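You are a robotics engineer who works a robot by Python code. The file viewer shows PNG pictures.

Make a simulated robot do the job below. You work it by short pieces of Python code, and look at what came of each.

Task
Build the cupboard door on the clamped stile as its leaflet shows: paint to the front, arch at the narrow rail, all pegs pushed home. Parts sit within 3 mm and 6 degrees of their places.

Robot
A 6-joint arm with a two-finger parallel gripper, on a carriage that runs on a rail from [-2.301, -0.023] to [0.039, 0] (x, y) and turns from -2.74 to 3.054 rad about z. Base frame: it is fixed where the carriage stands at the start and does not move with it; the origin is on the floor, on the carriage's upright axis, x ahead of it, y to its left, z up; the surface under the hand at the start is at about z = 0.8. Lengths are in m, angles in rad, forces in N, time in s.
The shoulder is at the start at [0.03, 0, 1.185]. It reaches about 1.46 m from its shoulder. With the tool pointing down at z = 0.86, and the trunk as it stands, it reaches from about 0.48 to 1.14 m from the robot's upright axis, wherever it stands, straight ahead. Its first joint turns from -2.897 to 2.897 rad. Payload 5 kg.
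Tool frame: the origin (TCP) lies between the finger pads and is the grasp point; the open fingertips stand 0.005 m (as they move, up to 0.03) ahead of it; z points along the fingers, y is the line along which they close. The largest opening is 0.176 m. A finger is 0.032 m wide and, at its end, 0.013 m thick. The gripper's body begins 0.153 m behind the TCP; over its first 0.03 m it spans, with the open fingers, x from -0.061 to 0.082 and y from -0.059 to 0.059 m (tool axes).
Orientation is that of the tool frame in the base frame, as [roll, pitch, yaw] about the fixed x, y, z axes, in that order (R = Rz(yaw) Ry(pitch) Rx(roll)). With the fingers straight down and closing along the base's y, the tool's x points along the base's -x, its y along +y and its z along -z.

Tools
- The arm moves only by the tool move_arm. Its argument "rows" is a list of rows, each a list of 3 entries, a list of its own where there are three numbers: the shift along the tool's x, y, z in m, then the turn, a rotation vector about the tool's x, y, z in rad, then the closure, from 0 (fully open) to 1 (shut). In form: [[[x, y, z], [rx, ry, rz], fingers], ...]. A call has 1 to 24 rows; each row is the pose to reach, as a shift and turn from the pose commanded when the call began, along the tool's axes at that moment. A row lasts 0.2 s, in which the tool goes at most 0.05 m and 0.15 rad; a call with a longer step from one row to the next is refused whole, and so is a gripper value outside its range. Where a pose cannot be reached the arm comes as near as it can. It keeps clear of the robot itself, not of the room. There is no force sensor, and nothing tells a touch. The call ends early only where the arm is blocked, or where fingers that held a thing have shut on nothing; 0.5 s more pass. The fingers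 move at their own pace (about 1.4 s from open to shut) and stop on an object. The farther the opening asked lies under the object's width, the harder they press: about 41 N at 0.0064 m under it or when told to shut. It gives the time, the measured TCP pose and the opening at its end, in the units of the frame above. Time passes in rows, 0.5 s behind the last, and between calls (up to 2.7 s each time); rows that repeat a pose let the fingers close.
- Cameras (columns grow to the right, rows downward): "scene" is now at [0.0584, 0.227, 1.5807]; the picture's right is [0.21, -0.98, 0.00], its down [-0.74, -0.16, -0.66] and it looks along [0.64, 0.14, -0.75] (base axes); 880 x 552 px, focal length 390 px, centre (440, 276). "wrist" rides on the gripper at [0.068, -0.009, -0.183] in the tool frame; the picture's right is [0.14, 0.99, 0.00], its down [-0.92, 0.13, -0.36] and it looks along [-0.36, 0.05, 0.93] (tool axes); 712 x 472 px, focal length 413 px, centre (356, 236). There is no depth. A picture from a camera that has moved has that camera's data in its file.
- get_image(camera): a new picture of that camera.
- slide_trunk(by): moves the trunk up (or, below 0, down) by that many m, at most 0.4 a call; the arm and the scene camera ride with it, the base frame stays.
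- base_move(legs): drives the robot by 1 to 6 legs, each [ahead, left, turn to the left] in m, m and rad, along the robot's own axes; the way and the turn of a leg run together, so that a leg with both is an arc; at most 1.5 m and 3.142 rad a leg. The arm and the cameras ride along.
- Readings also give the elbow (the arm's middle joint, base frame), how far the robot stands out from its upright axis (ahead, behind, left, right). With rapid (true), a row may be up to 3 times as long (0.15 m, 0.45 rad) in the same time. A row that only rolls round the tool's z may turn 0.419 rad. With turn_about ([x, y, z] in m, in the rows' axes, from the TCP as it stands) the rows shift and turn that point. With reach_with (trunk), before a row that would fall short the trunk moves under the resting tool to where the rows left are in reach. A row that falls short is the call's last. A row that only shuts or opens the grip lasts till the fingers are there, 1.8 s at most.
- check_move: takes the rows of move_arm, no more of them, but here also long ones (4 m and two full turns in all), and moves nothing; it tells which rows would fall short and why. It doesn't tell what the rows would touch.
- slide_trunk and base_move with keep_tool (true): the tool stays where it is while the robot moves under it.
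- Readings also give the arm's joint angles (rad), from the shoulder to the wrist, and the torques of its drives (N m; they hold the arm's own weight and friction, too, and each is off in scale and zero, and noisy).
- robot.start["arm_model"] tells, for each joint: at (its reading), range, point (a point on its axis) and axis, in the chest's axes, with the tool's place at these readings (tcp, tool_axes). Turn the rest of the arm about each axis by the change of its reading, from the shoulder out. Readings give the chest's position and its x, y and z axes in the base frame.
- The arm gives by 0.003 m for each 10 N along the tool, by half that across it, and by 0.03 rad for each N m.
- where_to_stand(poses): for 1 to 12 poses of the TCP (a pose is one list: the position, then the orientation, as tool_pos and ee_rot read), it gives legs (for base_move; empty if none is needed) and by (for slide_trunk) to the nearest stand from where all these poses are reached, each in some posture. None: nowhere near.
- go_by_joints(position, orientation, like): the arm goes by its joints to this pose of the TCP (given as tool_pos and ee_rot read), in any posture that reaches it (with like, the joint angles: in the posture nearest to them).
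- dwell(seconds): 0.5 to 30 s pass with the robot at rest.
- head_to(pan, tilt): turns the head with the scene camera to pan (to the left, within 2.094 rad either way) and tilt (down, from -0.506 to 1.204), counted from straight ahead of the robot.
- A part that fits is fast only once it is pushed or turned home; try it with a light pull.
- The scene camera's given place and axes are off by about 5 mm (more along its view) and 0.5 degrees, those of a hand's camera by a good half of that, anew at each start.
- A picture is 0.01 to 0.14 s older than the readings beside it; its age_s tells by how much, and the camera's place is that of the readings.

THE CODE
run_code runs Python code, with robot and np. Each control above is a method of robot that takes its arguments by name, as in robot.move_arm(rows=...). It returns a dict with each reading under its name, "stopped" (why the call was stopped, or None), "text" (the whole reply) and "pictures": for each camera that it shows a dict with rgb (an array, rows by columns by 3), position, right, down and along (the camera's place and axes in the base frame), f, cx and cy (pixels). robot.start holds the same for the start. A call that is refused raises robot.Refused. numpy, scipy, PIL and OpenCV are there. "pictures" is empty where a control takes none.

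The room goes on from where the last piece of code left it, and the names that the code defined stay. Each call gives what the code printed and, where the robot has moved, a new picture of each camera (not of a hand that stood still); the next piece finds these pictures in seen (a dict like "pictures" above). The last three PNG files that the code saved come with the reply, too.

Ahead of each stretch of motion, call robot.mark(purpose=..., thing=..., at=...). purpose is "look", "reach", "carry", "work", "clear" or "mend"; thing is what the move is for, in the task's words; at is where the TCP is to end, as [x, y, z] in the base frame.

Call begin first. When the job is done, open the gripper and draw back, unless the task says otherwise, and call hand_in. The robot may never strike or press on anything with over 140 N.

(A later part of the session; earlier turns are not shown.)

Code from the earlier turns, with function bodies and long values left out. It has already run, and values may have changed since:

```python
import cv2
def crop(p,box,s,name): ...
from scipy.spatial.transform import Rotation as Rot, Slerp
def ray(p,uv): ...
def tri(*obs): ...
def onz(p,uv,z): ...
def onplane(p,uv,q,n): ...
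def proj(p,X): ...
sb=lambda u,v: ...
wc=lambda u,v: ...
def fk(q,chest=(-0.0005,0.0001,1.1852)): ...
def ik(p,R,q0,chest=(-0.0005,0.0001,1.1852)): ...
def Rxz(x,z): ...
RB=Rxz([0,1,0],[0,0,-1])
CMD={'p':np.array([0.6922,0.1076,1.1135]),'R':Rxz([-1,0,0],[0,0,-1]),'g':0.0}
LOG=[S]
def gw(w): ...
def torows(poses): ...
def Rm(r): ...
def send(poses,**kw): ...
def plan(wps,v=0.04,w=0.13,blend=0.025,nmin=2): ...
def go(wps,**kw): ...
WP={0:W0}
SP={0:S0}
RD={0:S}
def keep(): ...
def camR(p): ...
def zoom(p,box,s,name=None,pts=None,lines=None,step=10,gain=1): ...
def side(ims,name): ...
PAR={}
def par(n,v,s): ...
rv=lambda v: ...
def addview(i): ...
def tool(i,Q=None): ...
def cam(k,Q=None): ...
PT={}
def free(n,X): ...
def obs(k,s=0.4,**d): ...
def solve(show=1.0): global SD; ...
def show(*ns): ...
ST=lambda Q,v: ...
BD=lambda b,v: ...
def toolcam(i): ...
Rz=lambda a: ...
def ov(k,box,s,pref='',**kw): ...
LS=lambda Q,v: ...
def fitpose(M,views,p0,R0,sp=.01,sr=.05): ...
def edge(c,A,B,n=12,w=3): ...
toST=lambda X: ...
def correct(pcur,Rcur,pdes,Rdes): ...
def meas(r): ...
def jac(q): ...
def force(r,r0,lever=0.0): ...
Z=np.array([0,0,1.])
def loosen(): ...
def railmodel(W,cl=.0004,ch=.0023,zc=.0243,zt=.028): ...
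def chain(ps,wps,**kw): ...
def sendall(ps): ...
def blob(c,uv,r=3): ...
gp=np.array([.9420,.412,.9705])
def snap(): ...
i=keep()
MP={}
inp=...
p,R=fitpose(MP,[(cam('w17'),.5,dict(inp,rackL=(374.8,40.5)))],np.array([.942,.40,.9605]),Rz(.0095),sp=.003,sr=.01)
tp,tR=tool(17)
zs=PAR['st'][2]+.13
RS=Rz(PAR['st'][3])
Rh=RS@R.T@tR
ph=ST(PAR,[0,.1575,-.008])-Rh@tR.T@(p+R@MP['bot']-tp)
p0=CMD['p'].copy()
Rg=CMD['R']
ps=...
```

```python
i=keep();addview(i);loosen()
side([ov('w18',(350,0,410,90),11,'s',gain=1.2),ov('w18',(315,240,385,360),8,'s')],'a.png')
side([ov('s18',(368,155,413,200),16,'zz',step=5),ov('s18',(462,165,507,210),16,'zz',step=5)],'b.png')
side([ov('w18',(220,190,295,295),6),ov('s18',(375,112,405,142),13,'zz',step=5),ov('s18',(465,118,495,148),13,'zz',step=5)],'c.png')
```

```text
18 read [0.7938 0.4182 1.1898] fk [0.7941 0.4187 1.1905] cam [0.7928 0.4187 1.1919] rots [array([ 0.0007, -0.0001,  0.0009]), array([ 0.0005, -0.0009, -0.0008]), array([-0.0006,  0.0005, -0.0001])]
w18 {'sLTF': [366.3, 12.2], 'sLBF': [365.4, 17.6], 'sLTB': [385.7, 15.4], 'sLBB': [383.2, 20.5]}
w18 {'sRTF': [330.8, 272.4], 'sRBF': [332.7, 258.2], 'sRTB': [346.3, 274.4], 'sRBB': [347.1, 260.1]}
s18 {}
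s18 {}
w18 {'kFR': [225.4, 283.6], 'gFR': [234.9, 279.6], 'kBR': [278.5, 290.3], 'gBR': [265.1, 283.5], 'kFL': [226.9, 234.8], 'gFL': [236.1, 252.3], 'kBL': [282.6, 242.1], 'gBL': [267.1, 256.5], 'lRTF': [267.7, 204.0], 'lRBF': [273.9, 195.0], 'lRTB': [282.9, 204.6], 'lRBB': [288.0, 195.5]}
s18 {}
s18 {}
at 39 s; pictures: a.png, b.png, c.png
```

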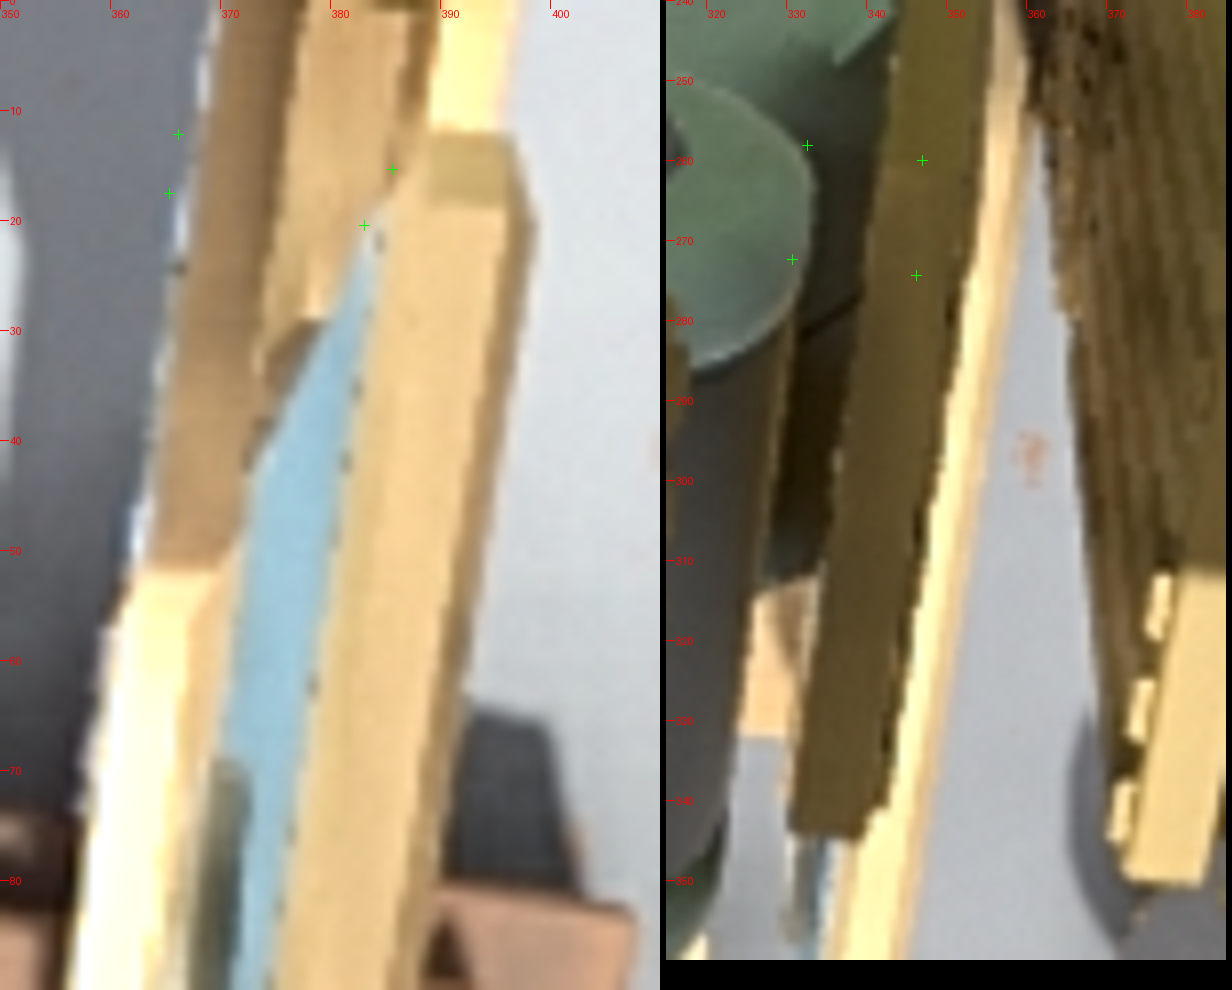

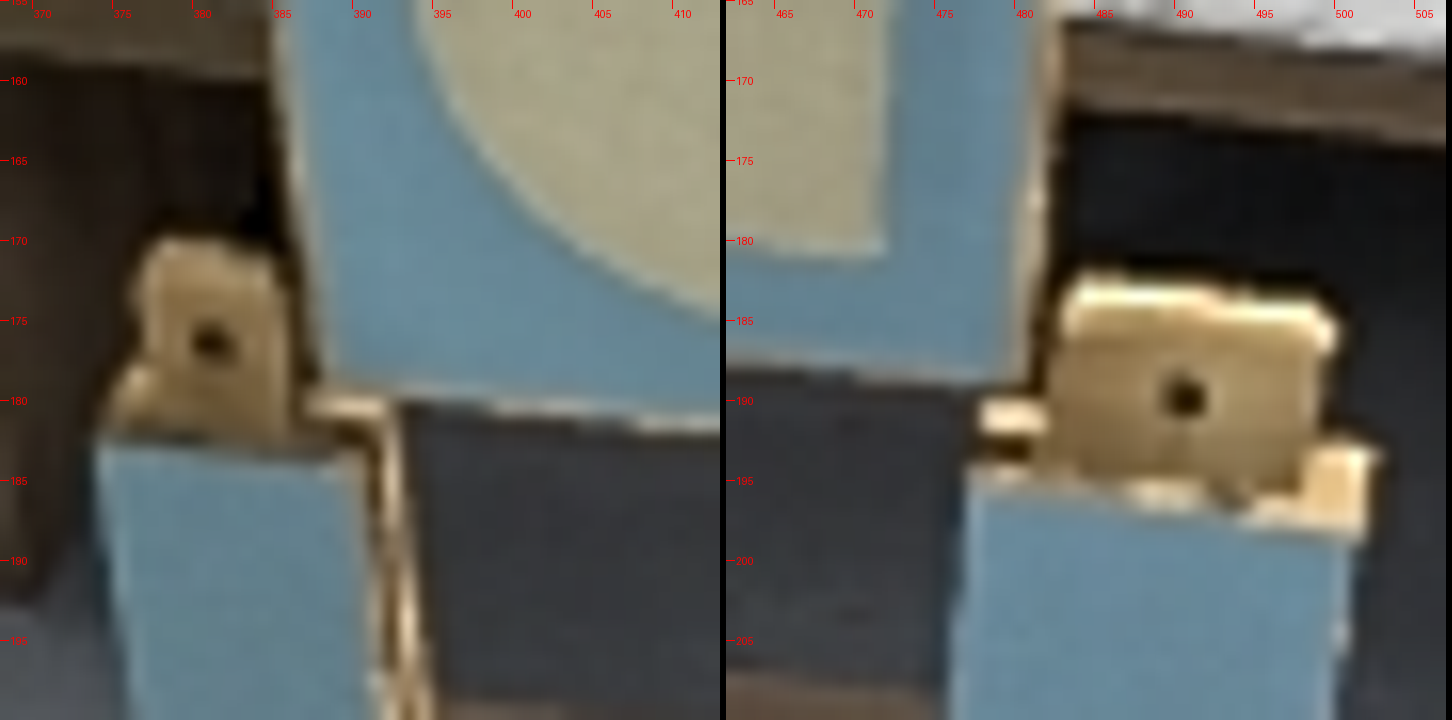

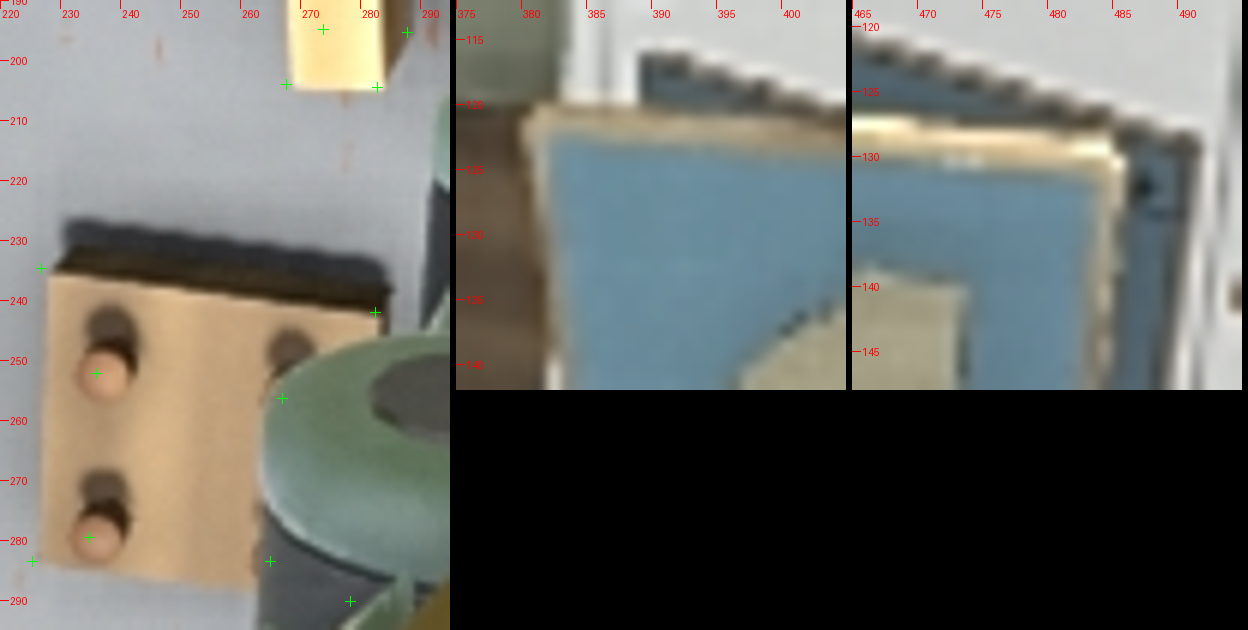

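```python
obs('w18',kFR=(226.4,283.9),kFL=(228.0,235.2),kBL=(283.5,242.4),gFR=(236.0,279.7),gFL=(237.1,252.5),lRTF=(268.7,204.5),lRTB=(283.9,205.1))
solve();c=cam('w18');cs=cam('s18');zs=PAR['st'][2]+.13;RS=Rz(PAR['st'][3]);nx=RS[:,0]
print('narrow (wrist)',[toST(onz(c,u,zs)) for u in ((363.4,51.5),(370,0),(397.1,0))])
print('wide (wrist)',toST(onz(c,(327,332.2),zs)))
print('scene rails',[toST(onplane(cs,u,ST(PAR,[-.01,0,0]),nx)) for u in ((374.1,182.7),(390.6,184.3),(477.1,195.3),(501.4,198.8))])
print('scene holes',[toST(onplane(cs,u,ST(PAR,[-.004,0,0]),nx)) for u in ((381.2,176.4),(490.8,189.9))])
sc=dict(bBL=(389.1,178.5),bBR=(479.6,188.6),bTL=(381.9,122.1),bTR=(484.3,132.0))
print('scene panel',[toST(onplane(cs,u,ST(PAR,[-.003,0,0]),nx)) for u in sc.values()])
inp=dict(tTLF=(388.5,18.2),tTLB=(395.8,19.0),sTLF=(389.3,11.8),sTLB=(396.3,12.3),tTRF=(328.9,408.8),tTRB=(335.0,409.4),bBL=(373.2,42.7))
p,R=fitpose(MP,[(c,.5,inp),(cs,.5,sc)],CMD['p']+[0,-.012,-.011],RS,sp=.003,sr=.02)
print(Rot.from_matrix(R).as_rotvec(),{n:toST(p+R@MP[n]) for n in ('sBL','sBR','sTL','sTR','bot')})
L=[(proj(c,p+R@MP[a]),proj(c,p+R@MP[b])) for a,b in (('bTL','bBL'),('bBL','bBR'),('bTL','bTR'),('tTRF','tTRB'))]
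side([zoom(c,(350,0,410,110),9,lines=L),zoom(c,(335,100,395,210),9,lines=L),zoom(c,(310,340,360,420),9,lines=L)],'a.png')
```

```text
rms px 0.183 [('w0', 'lRBF', [-1.1, -0.4])]
narrow (wrist) [array([-0.0093,  0.2575,  0.13  ]), array([-0.0096,  0.2926,  0.13  ]), array([0.0102, 0.2955, 0.13  ])]
wide (wrist) [-0.0071 -0.0006  0.13  ]
scene rails [array([-0.01  ,  0.2991,  0.1307]), array([-0.01  ,  0.2586,  0.1318]), array([-0.01  ,  0.0545,  0.1304]), array([-0.01  , -0.0008,  0.1289])]
scene holes [array([-0.004 ,  0.2816,  0.1464]), array([-0.004 ,  0.0254,  0.1452])]
scene panel [array([-0.003 ,  0.2631,  0.1424]), array([-0.003 ,  0.0508,  0.1443]), array([-0.003 ,  0.2639,  0.2802]), array([-0.003 ,  0.0512,  0.2808])]
res [-0.3  0.7  0.1  1.5 -0.4 -1.7  0.5 -0.4  0.9  0.2 -0.8  0.2  0.2  0.2
 -0.6  0.1 -0.6  0.5 -0.5  0.6 -0.9 -0.1] sd [0.0001 0.0001 0.0003 0.0022 0.0026 0.0011]
[-0.0045 -0.0007  0.0111] {'sBL': array([0.    , 0.2671, 0.1422]), 'sBR': array([0.0006, 0.0481, 0.1432]), 'sTL': array([-0.0001,  0.2677,  0.2796]), 'sTR': array([0.0005, 0.0487, 0.2806]), 'bot': array([0.0003, 0.1576, 0.1394])}
at 39 s; pictures: a.png
```

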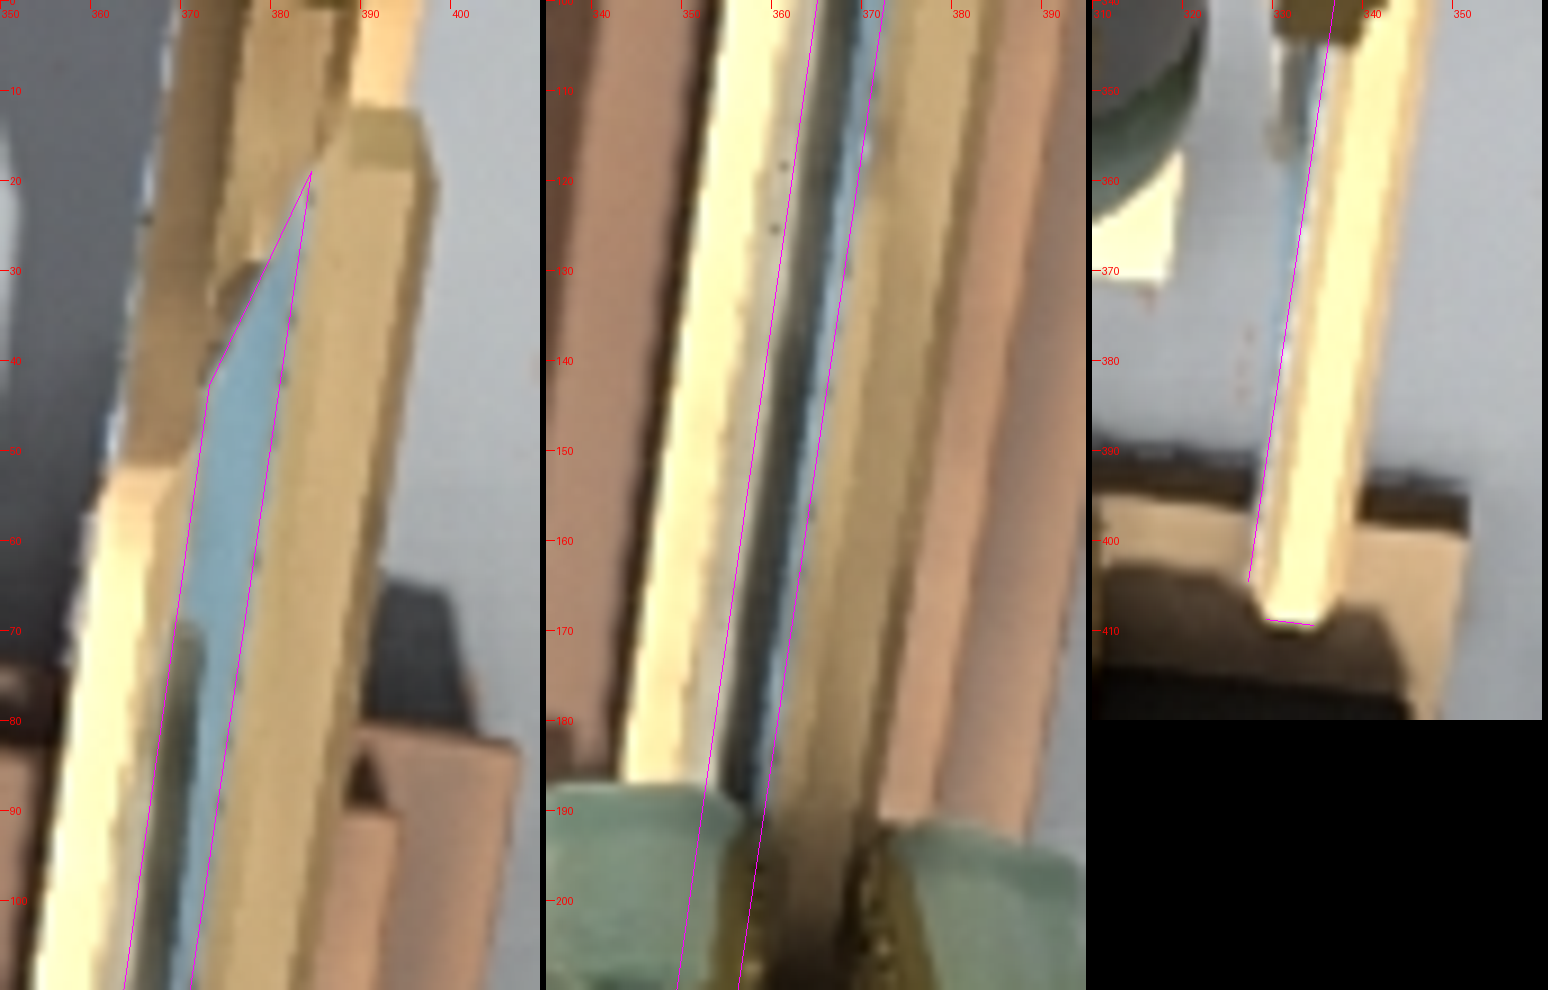

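```python
old=ph;ph,Rh=correct(p+R@MP['bot'],R,ST(PAR,[.0002,.1571,-.008]),RS@rv([-.001,0,0]));print(ph,ph-old)
r0=LOG[-1]
r=send([(ph+Z*d,Rh,1.0) for d in (.144,.140,.136,.132,.129)]);e=meas(r)-CMD['p'];print(e,force(r,r0,.15))
if e[2]<.003:
    r=send([(ph+Z*d,Rh,1.0) for d in (.122,.11,.095,.08,.065,.05,.035,.022,.013,.008,.004,0,-.004)]);print(meas(r)-ph,force(r,r0,.15))
```

```text
[0.7924 0.417  1.0432] [ 0.     -0.001  -0.0003]
# 19 t 40.7 stopped None pos [0.7926, 0.4158, 1.1712] err mm [ 0.2 -1.2 -1. ] rot err [0.0032 0.     0.0033] w 0.006 
 q [-0.499, 0.651, 0.0, 1.382, 0.0, 1.112, 2.058] tau [1.76, -71.01, -5.39, -19.65, -0.18, -0.28, -0.1] chest [-0.0003, 0.0002, 1.1848] []
[ 0.0006 -0.0008 -0.0005] [-0.2 -0.4 -0.9]
# 20 t 43.6 stopped None pos [0.7925, 0.4165, 1.0445] err mm [ 0.1 -0.5  5.3] rot err [ 0.0052 -0.003   0.0013] w 0.006 
 q [-0.501, 0.744, 0.0, 1.494, 0.0, 0.904, 2.059] tau [-0.07, -60.84, -5.01, -14.04, 0.25, -0.89, -0.34] chest [0.0001, 0.0009, 1.1852] []
[0.0007 0.0012 0.001 ] [ -0.1   1.2 -14. ]
at 44 s; pictures: scene, wrist
```

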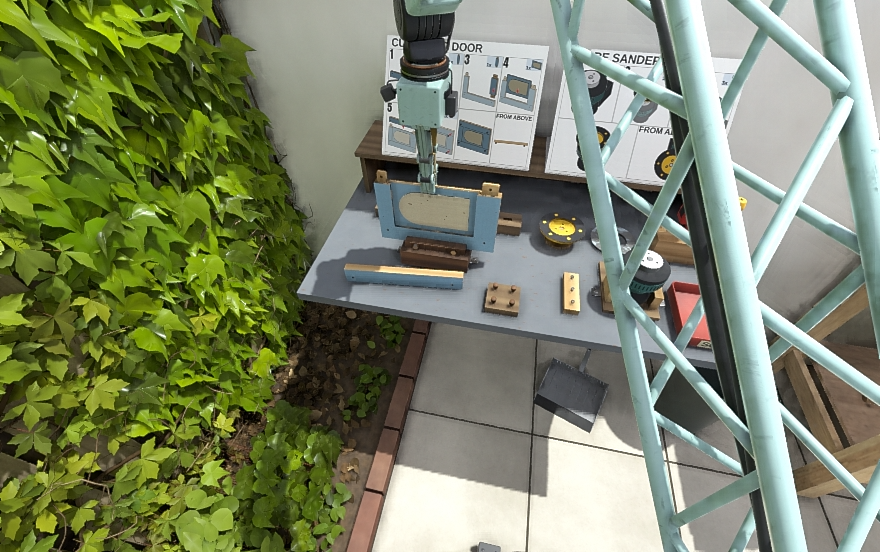

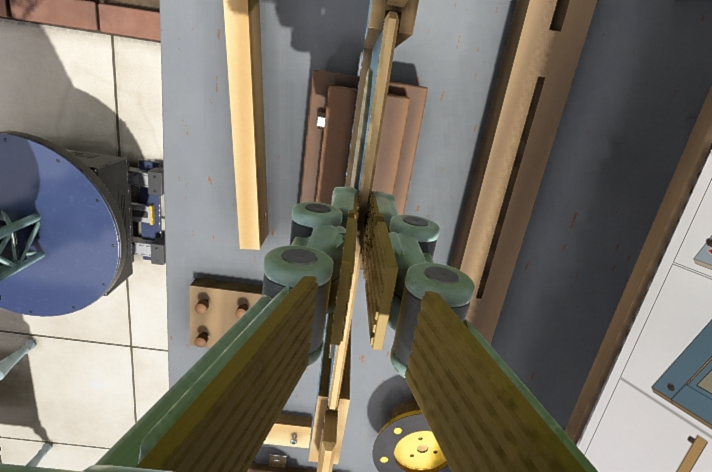

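```python
i=keep();addview(i);loosen();cs=cam('s20')
side([zoom(cs,(368,162,512,275),9)],'a.png')
side([ov('w20',(180,225,275,355),6),ov('w20',(300,385,360,472),9,'zz'),ov('w20',(355,0,425,70),8,'zz',gain=1.3)],'b.png')
print('vise FL top',tri((cam('w20'),(313,70)),(cam('s0'),sb(420,637))),'FR top',tri((cam('w0'),wc(437,447)),(cam('s0'),sb(836,690))),'jaw FR',tri((cam('w0'),wc(470,503)),(cam('s0'),sb(815,625))))
show('ls');print(LS(PAR,[0,.15,0]))
```

```text
20 read [0.7925 0.4165 1.0445] fk [0.7935 0.419  1.044 ] cam [0.7915 0.418  1.0447] rots [array([ 0.0013, -0.0006, -0.0012]), array([ 0.0002, -0.001 ,  0.0004]), array([-0.0008,  0.0008,  0.0004])]
w20 {'kFR': [189.6, 345.0], 'gFR': [200.3, 342.3], 'kBR': [257.8, 353.0], 'gBR': [239.5, 347.1], 'kFL': [189.4, 285.1], 'gFL': [200.7, 308.7], 'kBL': [261.8, 294.1], 'gBL': [241.2, 313.8], 'lRTF': [239.7, 249.0], 'lRBF': [250.3, 233.5], 'lRTB': [259.8, 249.7], 'lRBB': [268.6, 234.1]}
w20 {}
w20 {}
vise FL top (array([0.7424, 0.4878, 0.8501]), [np.float64(0.1), np.float64(0.1)]) FR top (array([0.7432, 0.3056, 0.856 ]), [np.float64(0.7), np.float64(0.7)]) jaw FR (array([0.7585, 0.3166, 0.8752]), [np.float64(1.4), np.float64(1.4)])
ls [0.6982 0.312  0.8467 0.113 ] +- [0.0003 0.0003 0.003  0.0015]
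[0.6812 0.4611 0.8467]
at 44 s; pictures: a.png, b.png
```

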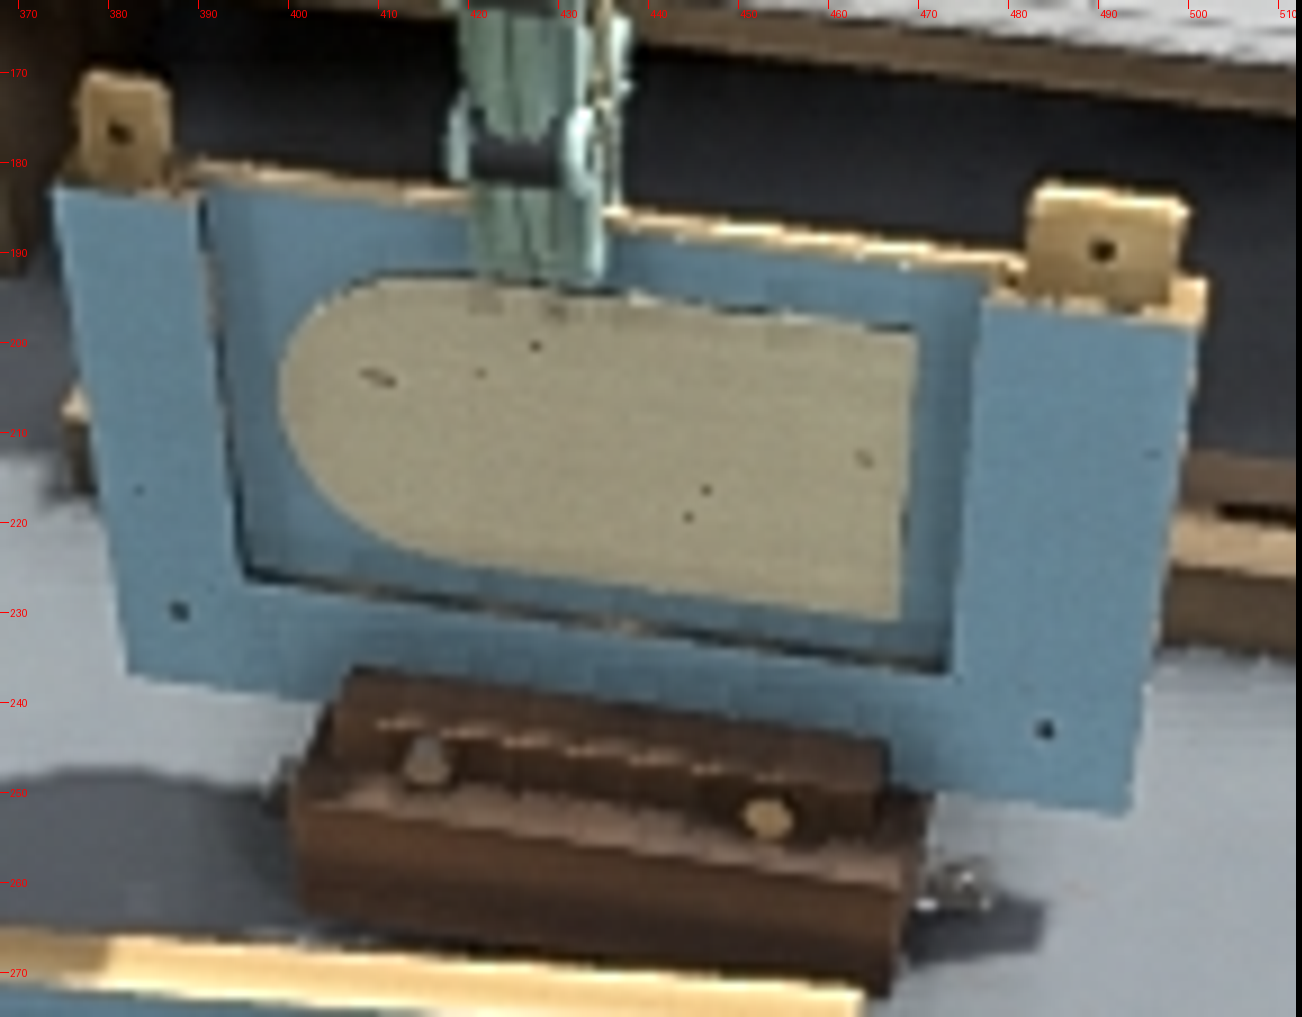

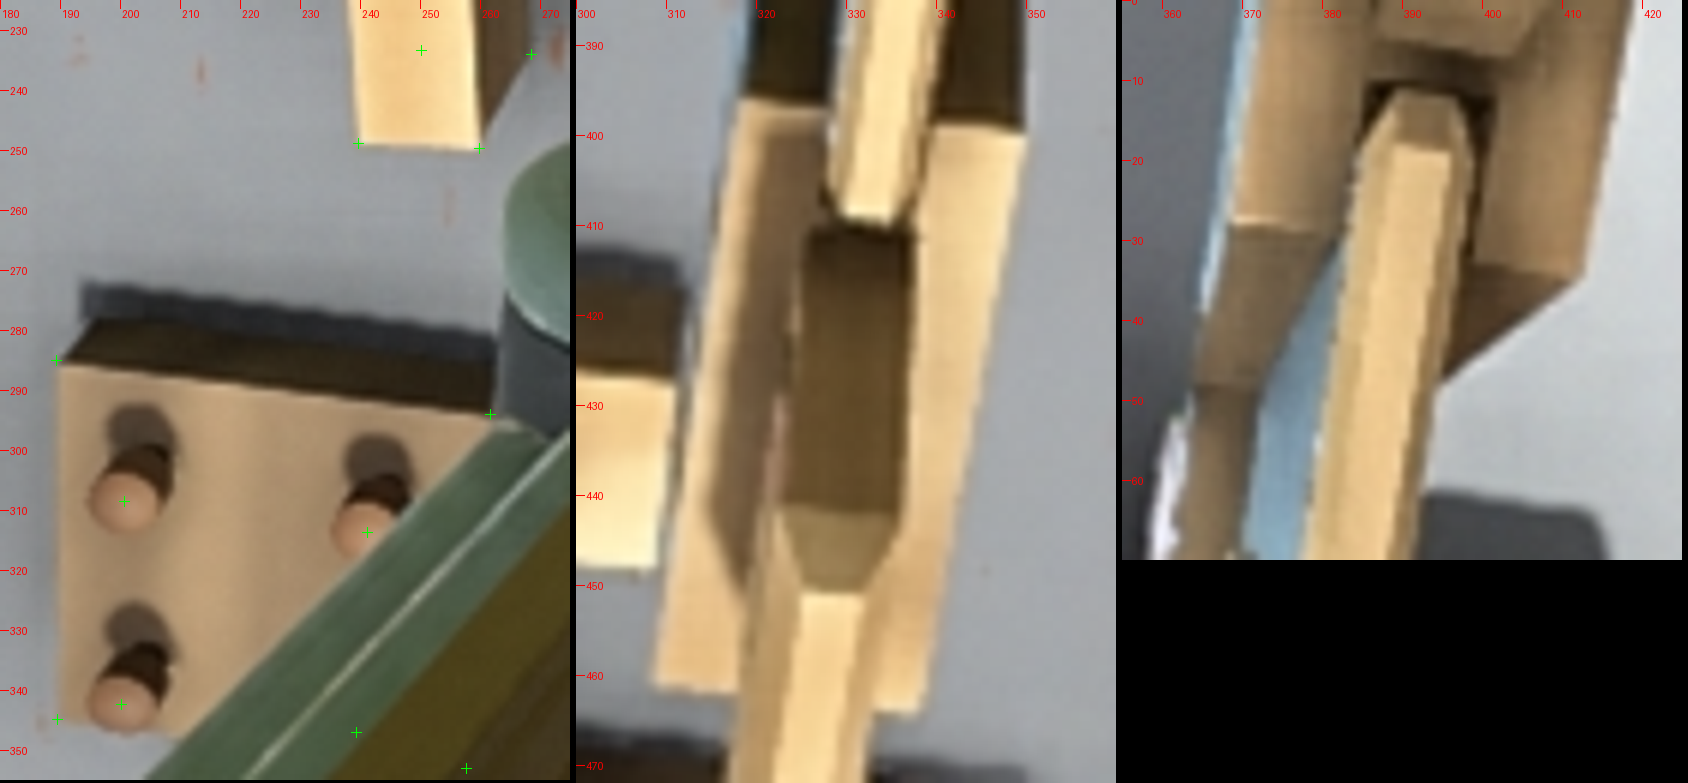

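```python
obs('w20',kFR=(189.6,345.1),kFL=(189.5,285.4),gFR=(200.4,342.3),gFL=(200.5,308.6),lRTF=(239.8,249.1),lRTB=(259.9,249.9));solve()
c=cam('w20');zs=PAR['st'][2]+.13
print([toST(onz(c,u,zs)) for u in ((318.0,395.8),(349.9,399.5),(308.3,461.0),(338.2,464.4),(368.2,28.0),(412.6,34.6))])
gp=LS(PAR,[0,.144,.001]);Rg=Rz(PAR['ls'][3]-.002)@RB
robot.mark(purpose='clear',thing='panel',at=(ph+[0,0,.04]).tolist())
r=send(chain([(ph-Z*.001,Rh,1.0),(ph-Z*.001,Rh,gw(.036))],[(ph+[-.003,0,.04],None,gw(.04))],v=.03));snap()
robot.mark(purpose='reach',thing='loose stile',at=gp.tolist())
ps=plan([((.735,.435,1.09),None,None),(gp+[0,0,.16],Rg,None),(gp+[0,0,.035],None,None)],v=.04,blend=.025)
r=send(ps+[(gp+[0,0,.014],Rg,gw(.038)),(gp,Rg,gw(.034)),(gp,Rg,1.0)])
```

```text
rms px 0.182 [('w0', 'lRBF', [-1.1, -0.4])]
[array([-0.0097,  0.0548,  0.13  ]), array([0.0101, 0.0547, 0.13  ]), array([-0.0102, -0.0001,  0.13  ]), array([ 0.0098, -0.0003,  0.13  ]), array([-0.01  ,  0.2599,  0.13  ]), array([0.0098, 0.26  , 0.13  ])]
# 21 t 45.4 stopped None pos [0.7896, 0.4177, 1.0841] err mm [0.2 0.7 0.9] rot err [ 0.0053 -0.0051  0.0013] w 0.04 
 q [-0.501, 0.705, 0.0, 1.477, 0.0, 0.958, 2.059] tau [0.93, -69.97, -4.58, -18.1, -0.22, -0.38, -0.07] chest [0.0005, 0.001, 1.185] []
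# 22 t 48.5 stopped None pos [0.6837, 0.4558, 0.8467] err mm [ 1.8  0.7 -1.1] rot err [-0.0037 -0.003   0.0052] w 0.0199 
 q [-0.613, 0.873, 0.0, 1.759, -0.009, 0.51, 2.075] tau [0.89, -72.02, -4.33, -13.37, -0.33, -0.29, 0.0] chest [0.0006, 0.0011, 1.185] []
at 49 s; pictures: scene, wrist
```

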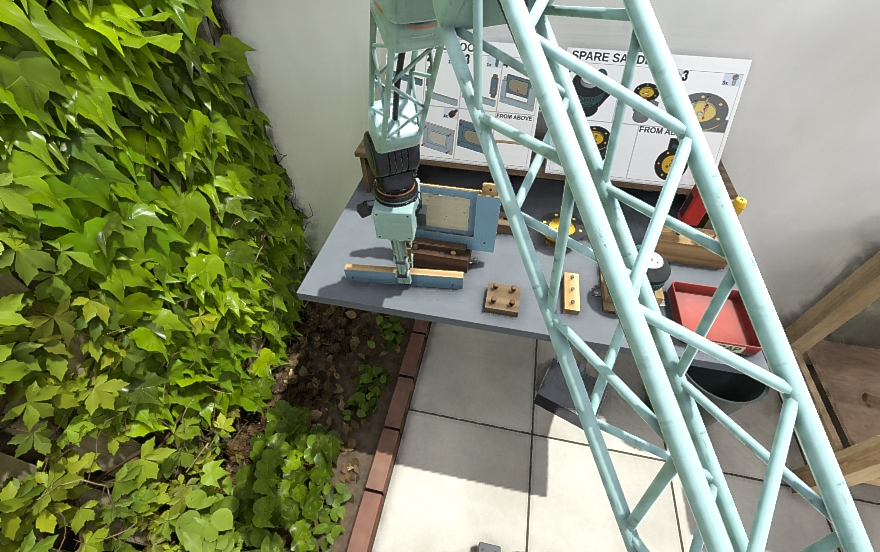

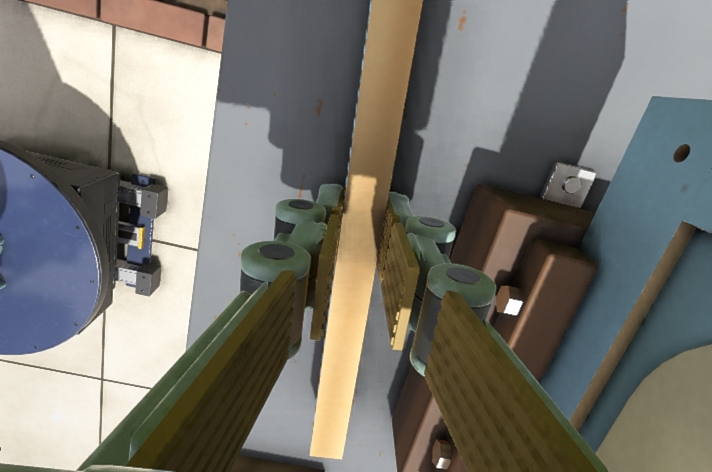

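```python
i=keep();addview(i);loosen()
side([ov('w22',(295,425,360,472),9),ov('w22',(635,85,712,240),6)],'a.png')
c=cam('w22')
for x in (-.01,.01):
    for ya,yb in ((.02,.08),(.17,.235)):
        e=edge(c,LS(PAR,[x,ya,0]),LS(PAR,[x,yb,0]),6,4);print(x,np.array([(Rz(PAR['ls'][3]).T@(onz(c,u,PAR['ls'][2])-PAR['ls'][:3]))[0] for u in e]))
```

```text
22 read [0.6837 0.4558 0.8467] fk [0.682  0.4576 0.8463] cam [0.6812 0.4564 0.8474] rots [array([-0.0007, -0.0008,  0.0007]), array([-0.0007, -0.0001,  0.0011]), array([ 0.0007,  0.0005, -0.0009])]
w22 {'lRTF': [308.4, 455.9], 'lRTB': [341.6, 459.3]}
w22 {'sLBF': [652.7, 94.6], 'sLBB': [696.9, 107.1], 'hL': [681.2, 152.3]}
-0.01 [-0.0094 -0.0095 -0.0096 -0.0095 -0.0096 -0.0097]
-0.01 [-0.0099 -0.01   -0.01   -0.0094 -0.0096 -0.0095]
0.01 [0.0104 0.0104 0.0104 0.0105 0.0104 0.0105]
0.01 [0.0106 0.0106 0.0105 0.0106 0.0106 0.0106]
at 49 s; pictures: a.png
```

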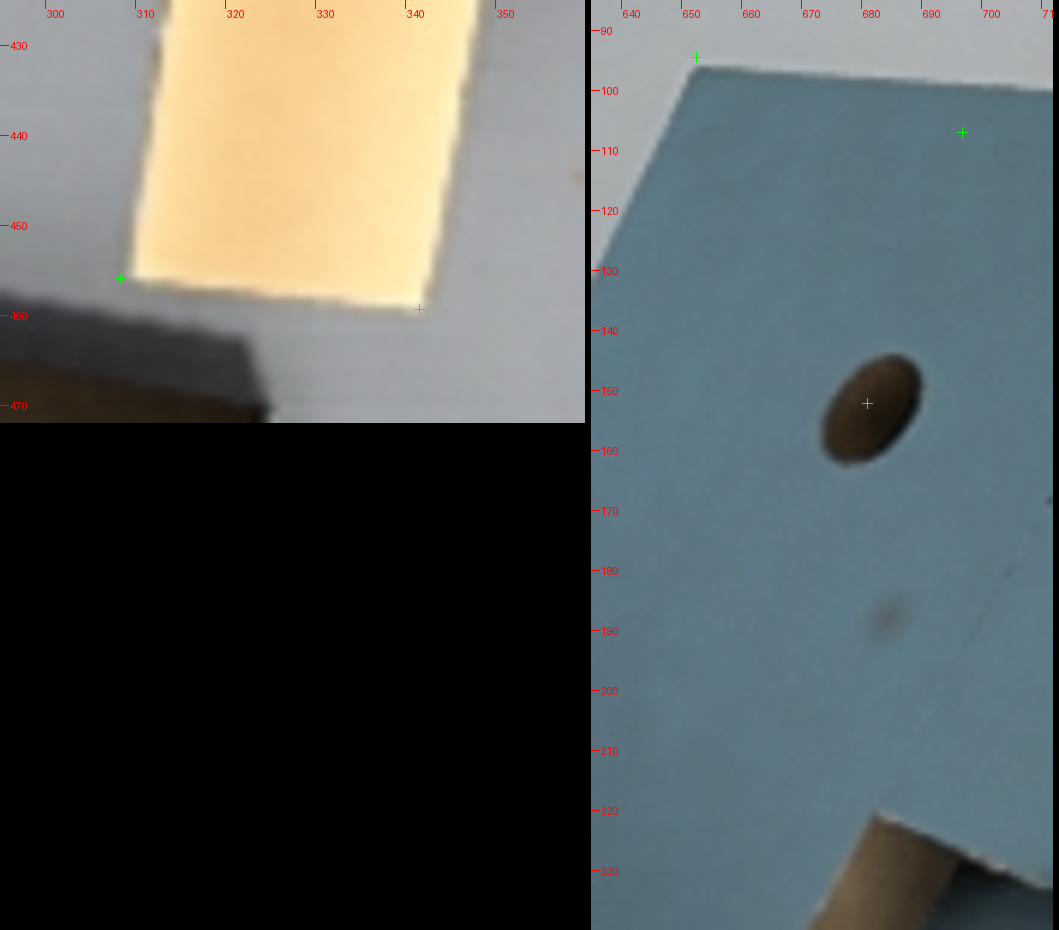

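```python
obs('w22',sLBF=(652.3,95.7),hL=(681.9,153.2));obs('w22',.8,lRTF=(309.3,456.0),lRTB=(342.2,459.7));solve();show('st','hole','v22','ls')
c=cam('w22');tp,tR=tool(22);RL=Rz(PAR['ls'][3])
pe=(onz(c,(309.3,456.0),PAR['ls'][2])+onz(c,(342.2,459.7),PAR['ls'][2]))/2
RS=Rz(PAR['st'][3]);ph,Rh=correct(pe,RL,ST(PAR,[0,0,.174]),RS);print(ph)
robot.mark(purpose='carry',thing='loose stile',at=ph.tolist())
p0=CMD['p'].copy();Rg=CMD['R']
ps=chain([(p0+[0,0,d],Rg,1.0) for d in (.008,)],[(p0+[0,0,.10],None,None),((.715,.42,1.135),Rh,None),(ph+[0,0,.062],None,None),(ph+[0,0,.045],None,None)],v=.04,blend=.02)
r=send(ps+[(ph+Z*.036,Rh,1.0)])
```

```text
rms px 0.183 [('w0', 'lRBF', [-1.2, -0.4])]
st [0.7943 0.2484 0.8968 0.0084] +- [0.0002 0.0002 0.0029 0.0012]
hole [0.0266 0.0189 0.0146] +- [0.0002 0.0002 0.0002]
v22 [-0.0002  0.0002  0.      0.     -0.0001 -0.0001] +- [0.0003 0.0004 0.0004 0.0012 0.0013 0.0011]
ls [0.6982 0.312  0.8467 0.1129] +- [0.0003 0.0003 0.0029 0.0014]
[0.7929 0.3923 1.0719]
# 23 t 51.5 stopped None pos [0.7939, 0.3938, 1.1079] err mm [1.  1.5 0. ] rot err [-0.002   0.0006  0.0017] w 0.0199 
 q [-0.475, 0.675, 0.0, 1.48, -0.002, 0.984, 2.04] tau [1.52, -72.21, -4.91, -19.54, -0.22, -0.5, -0.16] chest [0.0006, 0.0012, 1.185] []
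at 51 s; pictures: scene, wrist
```

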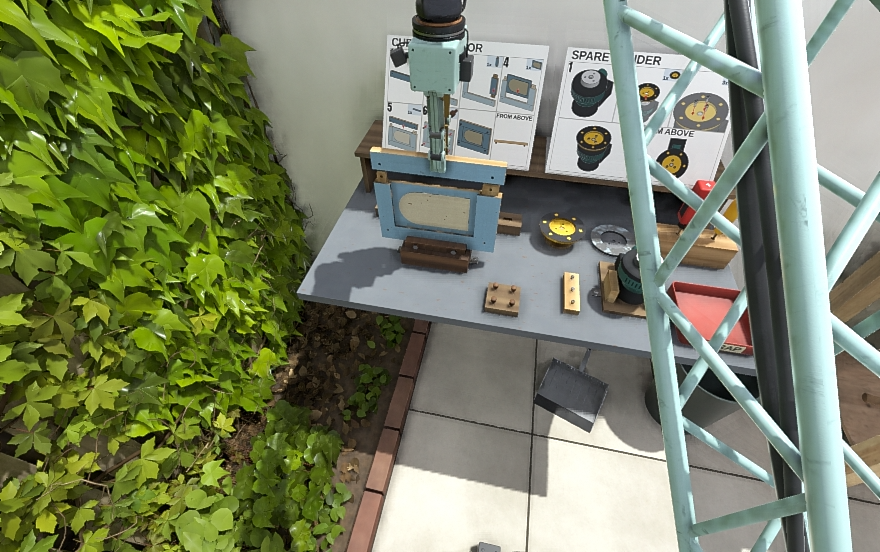

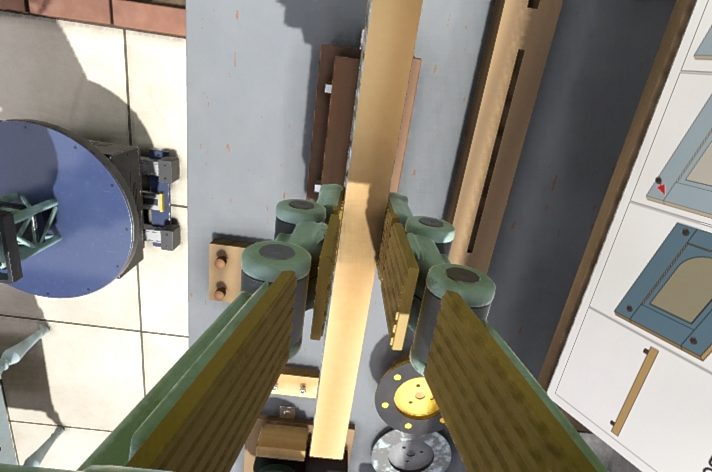

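```python
i=keep();addview(i);loosen()
def track(k_from,k_to,X,n=(0,0,1),half=.008,res=.0004,search=8):
    """locate the surface patch around X (seen in k_from) in k_to"""
    n=np.array(n,float);a=np.cross(n,[0,1,0.]);a/=np.linalg.norm(a);b=np.cross(n,a)
    def patch(k,m):
        c=cam(k);g=np.arange(-m,m+1)*res;G=X+g[None,:,None]*a+g[:,None,None]*b;uv=proj(c,G).astype(np.float32)-.5
        return cv2.remap(np.asarray(c['rgb']).astype(np.float32),uv[...,0],uv[...,1],cv2.INTER_CUBIC)
    m=int(half/res);M=cv2.matchTemplate(patch(k_to,m+search),patch(k_from,m),cv2.TM_CCOEFF_NORMED)
    y,x=np.unravel_index(M.argmax(),M.shape)
    if min(x,y)==0 or max(x,y)==2*search: return None,0
    dx=.5*(M[y,x-1]-M[y,x+1])/(M[y,x-1]-2*M[y,x]+M[y,x+1]);dy=.5*(M[y-1,x]-M[y+1,x])/(M[y-1,x]-2*M[y,x]+M[y+1,x])
    return proj(cam(k_to),X+(x+dx-search)*res*a+(y+dy-search)*res*b),M.max()
c20=cam('w20');rz=PAR['p_rRTF'][2]
feat={'vFL':onz(c20,(313,70),.853),'slL':onz(c20,(541,78),rz),'slR':onz(c20,(480,297),rz),'slW':onz(c20,(555,29),rz),'bolt':onz(c20,(321,122),.868),'ru1':onz(c20,(211,180),.802),'ya':onz(c20,(398,431),PAR['p_y2'][2]),'yb':onz(c20,(384,460),PAR['p_y2'][2])}
for n,X in feat.items():
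    obs('w20',.3,**{n:proj(c20,X)})
    for k in ('w18','w23'):
        uv,s=track('w20',k,X);print(n,k,uv,round(float(s),2),None if uv is None else (uv-proj(cam(k),X)).round(1))
        if s>.8: obs(k,.3,**{n:uv})
for n in ('kFL','gFL','gFR'):
    uv,s=track('w20','w23',PT[n](PAR));print(n,uv,s)
    if s>.8: obs('w23',.3,**{n:uv})
solve();show('v23')
side([ov('s23',(362,140,407,200),15,'zz',step=5),ov('s23',(468,150,513,210),15,'zz',step=5)],'a.png')
side([ov('w23',(295,425,360,472),9,'zz'),ov('w23',(345,0,430,100),7,'zz')],'b.png')
```

```text
23 read [0.7939 0.3938 1.1079] fk [0.795  0.3938 1.1092] cam [0.7924 0.3936 1.1088] rots [array([0.    , 0.0012, 0.0009]), array([ 0.0018, -0.0026, -0.0004]), array([-0.0009,  0.0007, -0.0002])]
vFL w18 None 0.0 None
vFL w23 None 0.0 None
slL w18 [491.2077  75.8494] 0.99 [-0.3  0.1]
slL w23 [521.0685  50.5738] 0.99 [ 0.9 -0.4]
slR w18 [450.8101 243.691 ] 0.98 [-0.1  0.1]
slR w23 [470.5223 251.5132] 0.98 [ 1.  -0.4]
slW w18 [500.0455  40.2401] 0.99 [-0.3 -0. ]
slW w23 [532.1171   7.4833] 0.79 [0.6 0.3]
bolt w18 [330.707  107.6017] 0.86 [-0.3  0.2]
bolt w23 [328.188   88.7555] 0.91 [ 0.8 -0.6]
ru1 w18 [245.7277 153.413 ] 0.96 [-0.1  0.3]
ru1 w23 [228.9552 147.2217] 0.82 [ 0.9 -0.2]
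ya w18 [388.4617 351.5866] 0.94 [-0.2 -0.1]
ya w23 [397.692  377.3905] 0.98 [0.8 0.1]
yb w18 [377.8448 376.443 ] 0.99 [0.  0.1]
yb w23 [385.1201 405.454 ] 0.98 [0.8 0.2]
kFL [209.5095 243.3217] 0.98631656
gFL [219.7953 263.5918] 0.9842505
gFR [219.077  295.6434] 0.9619131
rms px 0.176 [('w0', 'lRBF', [-1.2, -0.4])]
v23 [-0.0004 -0.0004 -0.0001 -0.      0.0013 -0.0003] +- [0.0004 0.0004 0.0004 0.001  0.0011 0.0009]
s23 {}
s23 {}
w23 {}
w23 {}
at 51 s; pictures: a.png, b.png
```

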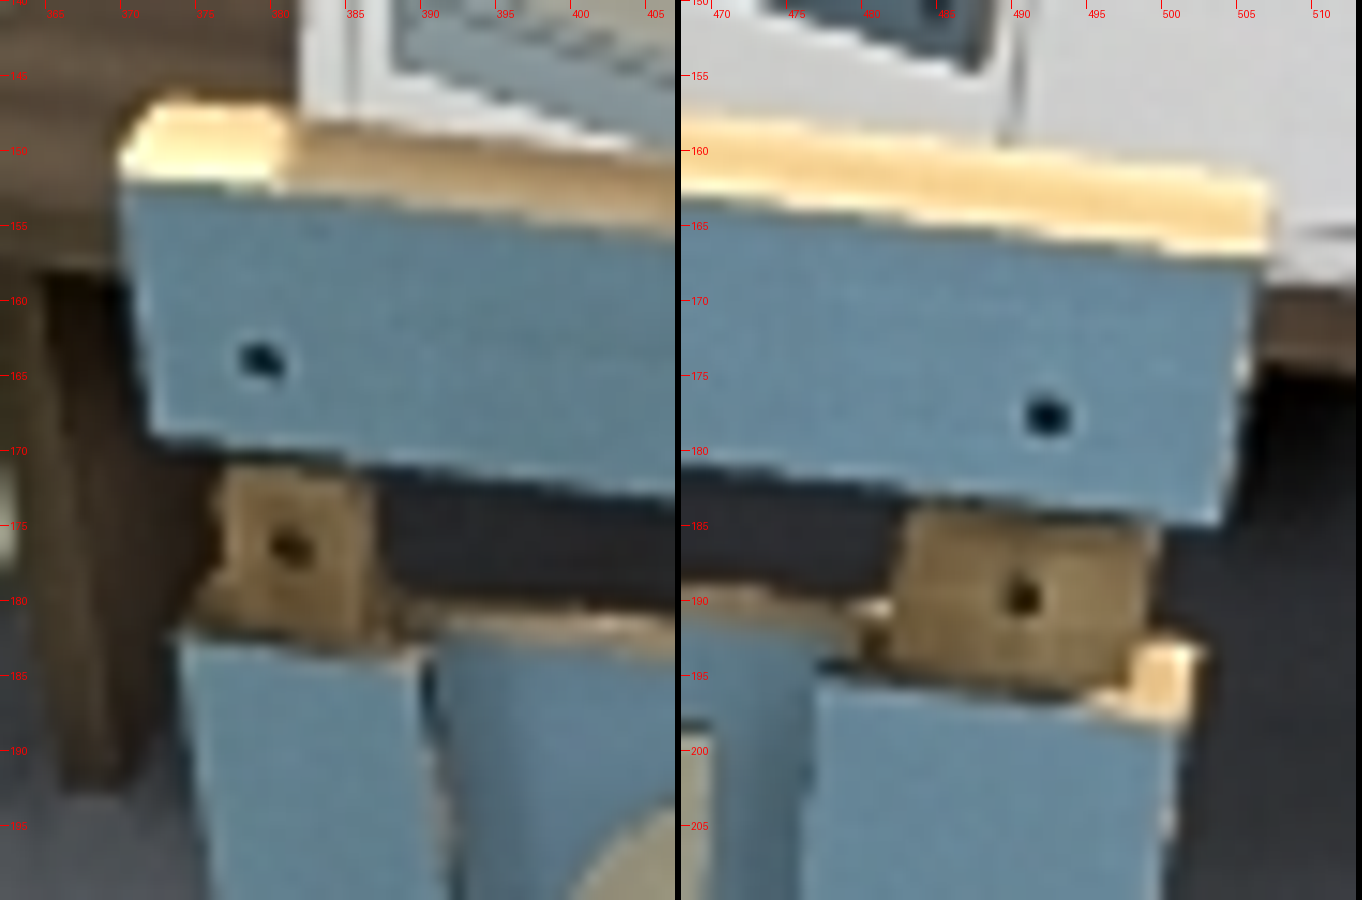

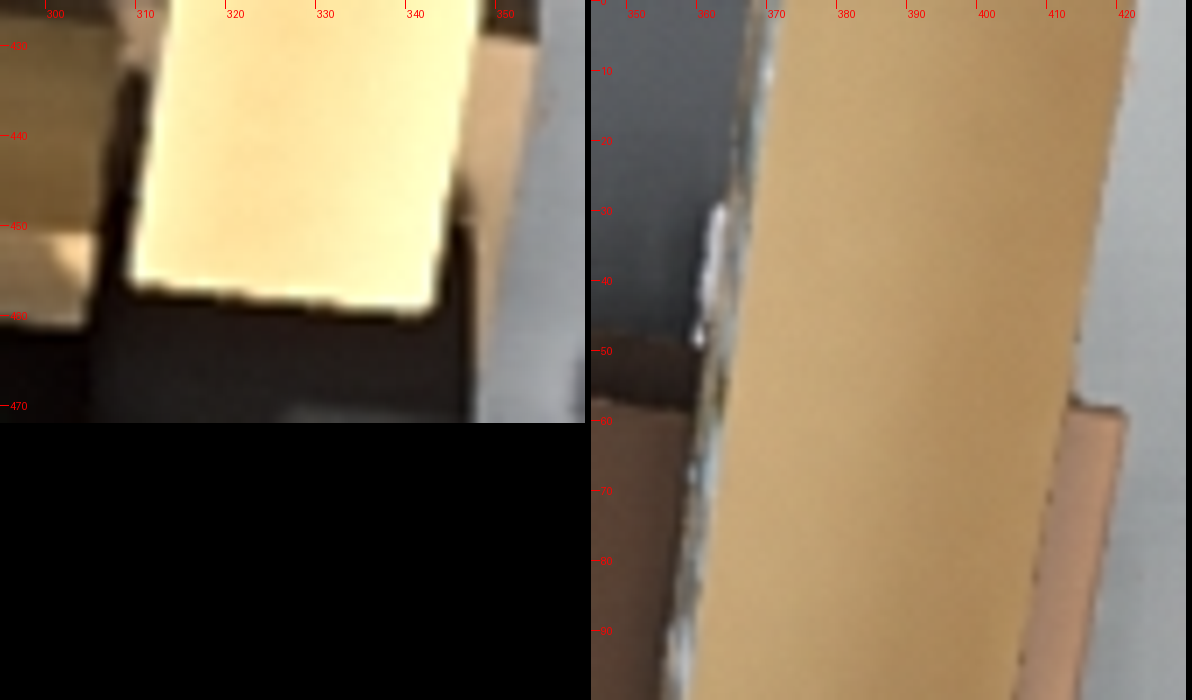

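```python
c=cam('w23');cs=cam('s23');RS=Rz(PAR['st'][3]);nx=RS[:,0]
tp,tR=tool(23);tp0,tR0=tool(22);D=tR@tR0.T
pe2=tp+D@(pe-tp0);R2=D@RL
print('carried: right end',toST(pe2),'left',toST(pe2+R2@[0,.3,0]),Rot.from_matrix(R2).as_rotvec())
for x in (-.01,.01):
    for ya,yb in ((.02,.08),(.17,.235)):
        e=edge(c,pe2+R2@[x,ya,0],pe2+R2@[x,yb,0],5,2.0);print(x,np.array([toST(onplane(c,u,pe2,R2[:,2]))[0] for u in e]))
print('end',[toST(onplane(c,u,pe2,R2[:,2])) for u in ((309.3,456.5),(342.8,460.2))])
print('stile holes',[toST(onplane(cs,blob(cs,u,2),ST(PAR,[-.01,0,0]),nx)) for u in ((379.4,164),(492.4,177.7))])
print('tenon holes',[toST(onplane(cs,blob(cs,u,2),ST(PAR,[-.004,0,0]),nx)) for u in ((381.3,176.5),(490.7,189.7))])
for y in (0,.3):
    for za,zb in ((.174,.202),(.08,.12),(-.035,-.008)):
        e=edge(cs,ST(PAR,[-.01,y,za]),ST(PAR,[-.01,y,zb]),5,1.5);print(y,za,np.mean([toST(onplane(cs,u,ST(PAR,[-.01,0,0]),nx))[1] for u in e]).round(4))
addview(21)
zoom(WP[21],(250,0,470,472),2.5,'a.png',step=20)
```

```text
carried: right end [-0.0005 -0.0007  0.2112] left [0.0006 0.2993 0.2115] [0.0011 0.0027 0.0046]
-0.01 [-0.0103 -0.0101 -0.011  -0.01   -0.0099]
-0.01 [-0.0109 -0.0097 -0.0107 -0.0099 -0.0094]
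0.01 [0.0098 0.0098 0.0098 0.0099 0.01  ]
0.01 [0.0104 0.0104 0.0102 0.0102 0.0106]
end [array([-0.0105, -0.0011,  0.2112]), array([ 0.01  , -0.0013,  0.2112])]
stile holes [array([-0.01  ,  0.2792,  0.1833]), array([-0.01  ,  0.0246,  0.1813])]
tenon holes [array([-0.004 ,  0.2812,  0.146 ]), array([-0.004 ,  0.0255,  0.1453])]
0 0.174 -0.0028
0 0.08 -0.0011
0 -0.035 0.0002
0.3 0.174 0.2986
0.3 0.08 0.3004
0.3 -0.035 0.3001
21 read [0.7896 0.4177 1.0841] fk [0.7909 0.4175 1.0846] cam [0.789  0.4159 1.084 ] rots [array([ 0.0004, -0.0002, -0.0004]), array([ 0.0002, -0.0001,  0.0012]), array([-0.0003,  0.0001, -0.0004])]
at 51 s; pictures: a.png
```

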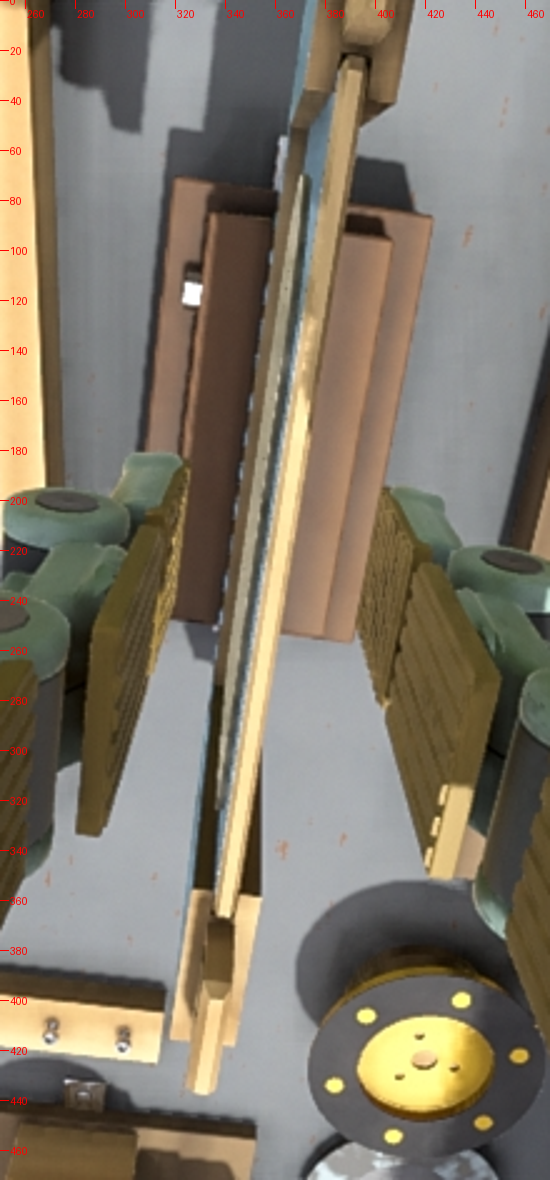

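```python
ph=ph+[0,.0013,-.0012];Rh=rv([-.003,-.002,.003])@Rh
r0=LOG[-1]
r=send([(ph+Z*d,Rh,1.0) for d in (.034,.030,.027,.024,.021,.018)]);e=meas(r)-CMD['p'];print(e,force(r,r0,.04))
if e[2]<.003:
    robot.mark(purpose='work',thing='loose stile',at=ph.tolist())
    r=send([(ph+Z*d,Rh,1.0) for d in (.013,.008,.004,0,-.003,-.006)]);print(meas(r)-ph,force(r,r0,.04))
```

```text
# 24 t 52.9 stopped None pos [0.7931, 0.3935, 1.0884] err mm [ 0.2 -0.1 -0.3] rot err [ 0.003   0.0026 -0.0013] w 0.0199 
 q [-0.476, 0.691, 0.0, 1.496, 0.0, 0.955, 2.04] tau [0.12, -73.35, -5.04, -18.66, -0.11, -0.34, -0.2] chest [-0.0004, 0.0009, 1.1853] []
[-0.      0.0005  0.0002] [-1.1  0.3  0.6]
# 25 t 54.3 stopped None pos [0.793, 0.3931, 1.0719] err mm [ 0.1 -0.5  7.2] rot err [0.003  0.0014 0.0007] w 0.0199 
 q [-0.476, 0.705, 0.0, 1.508, -0.002, 0.929, 2.04] tau [1.33, -56.67, -4.15, -12.61, 0.27, -1.17, -0.42] chest [0.0005, 0.0002, 1.1855] []
[ 0.0009 -0.0003  0.0016] [  0.9   1.8 -18.8]
at 54 s; pictures: scene, wrist
```

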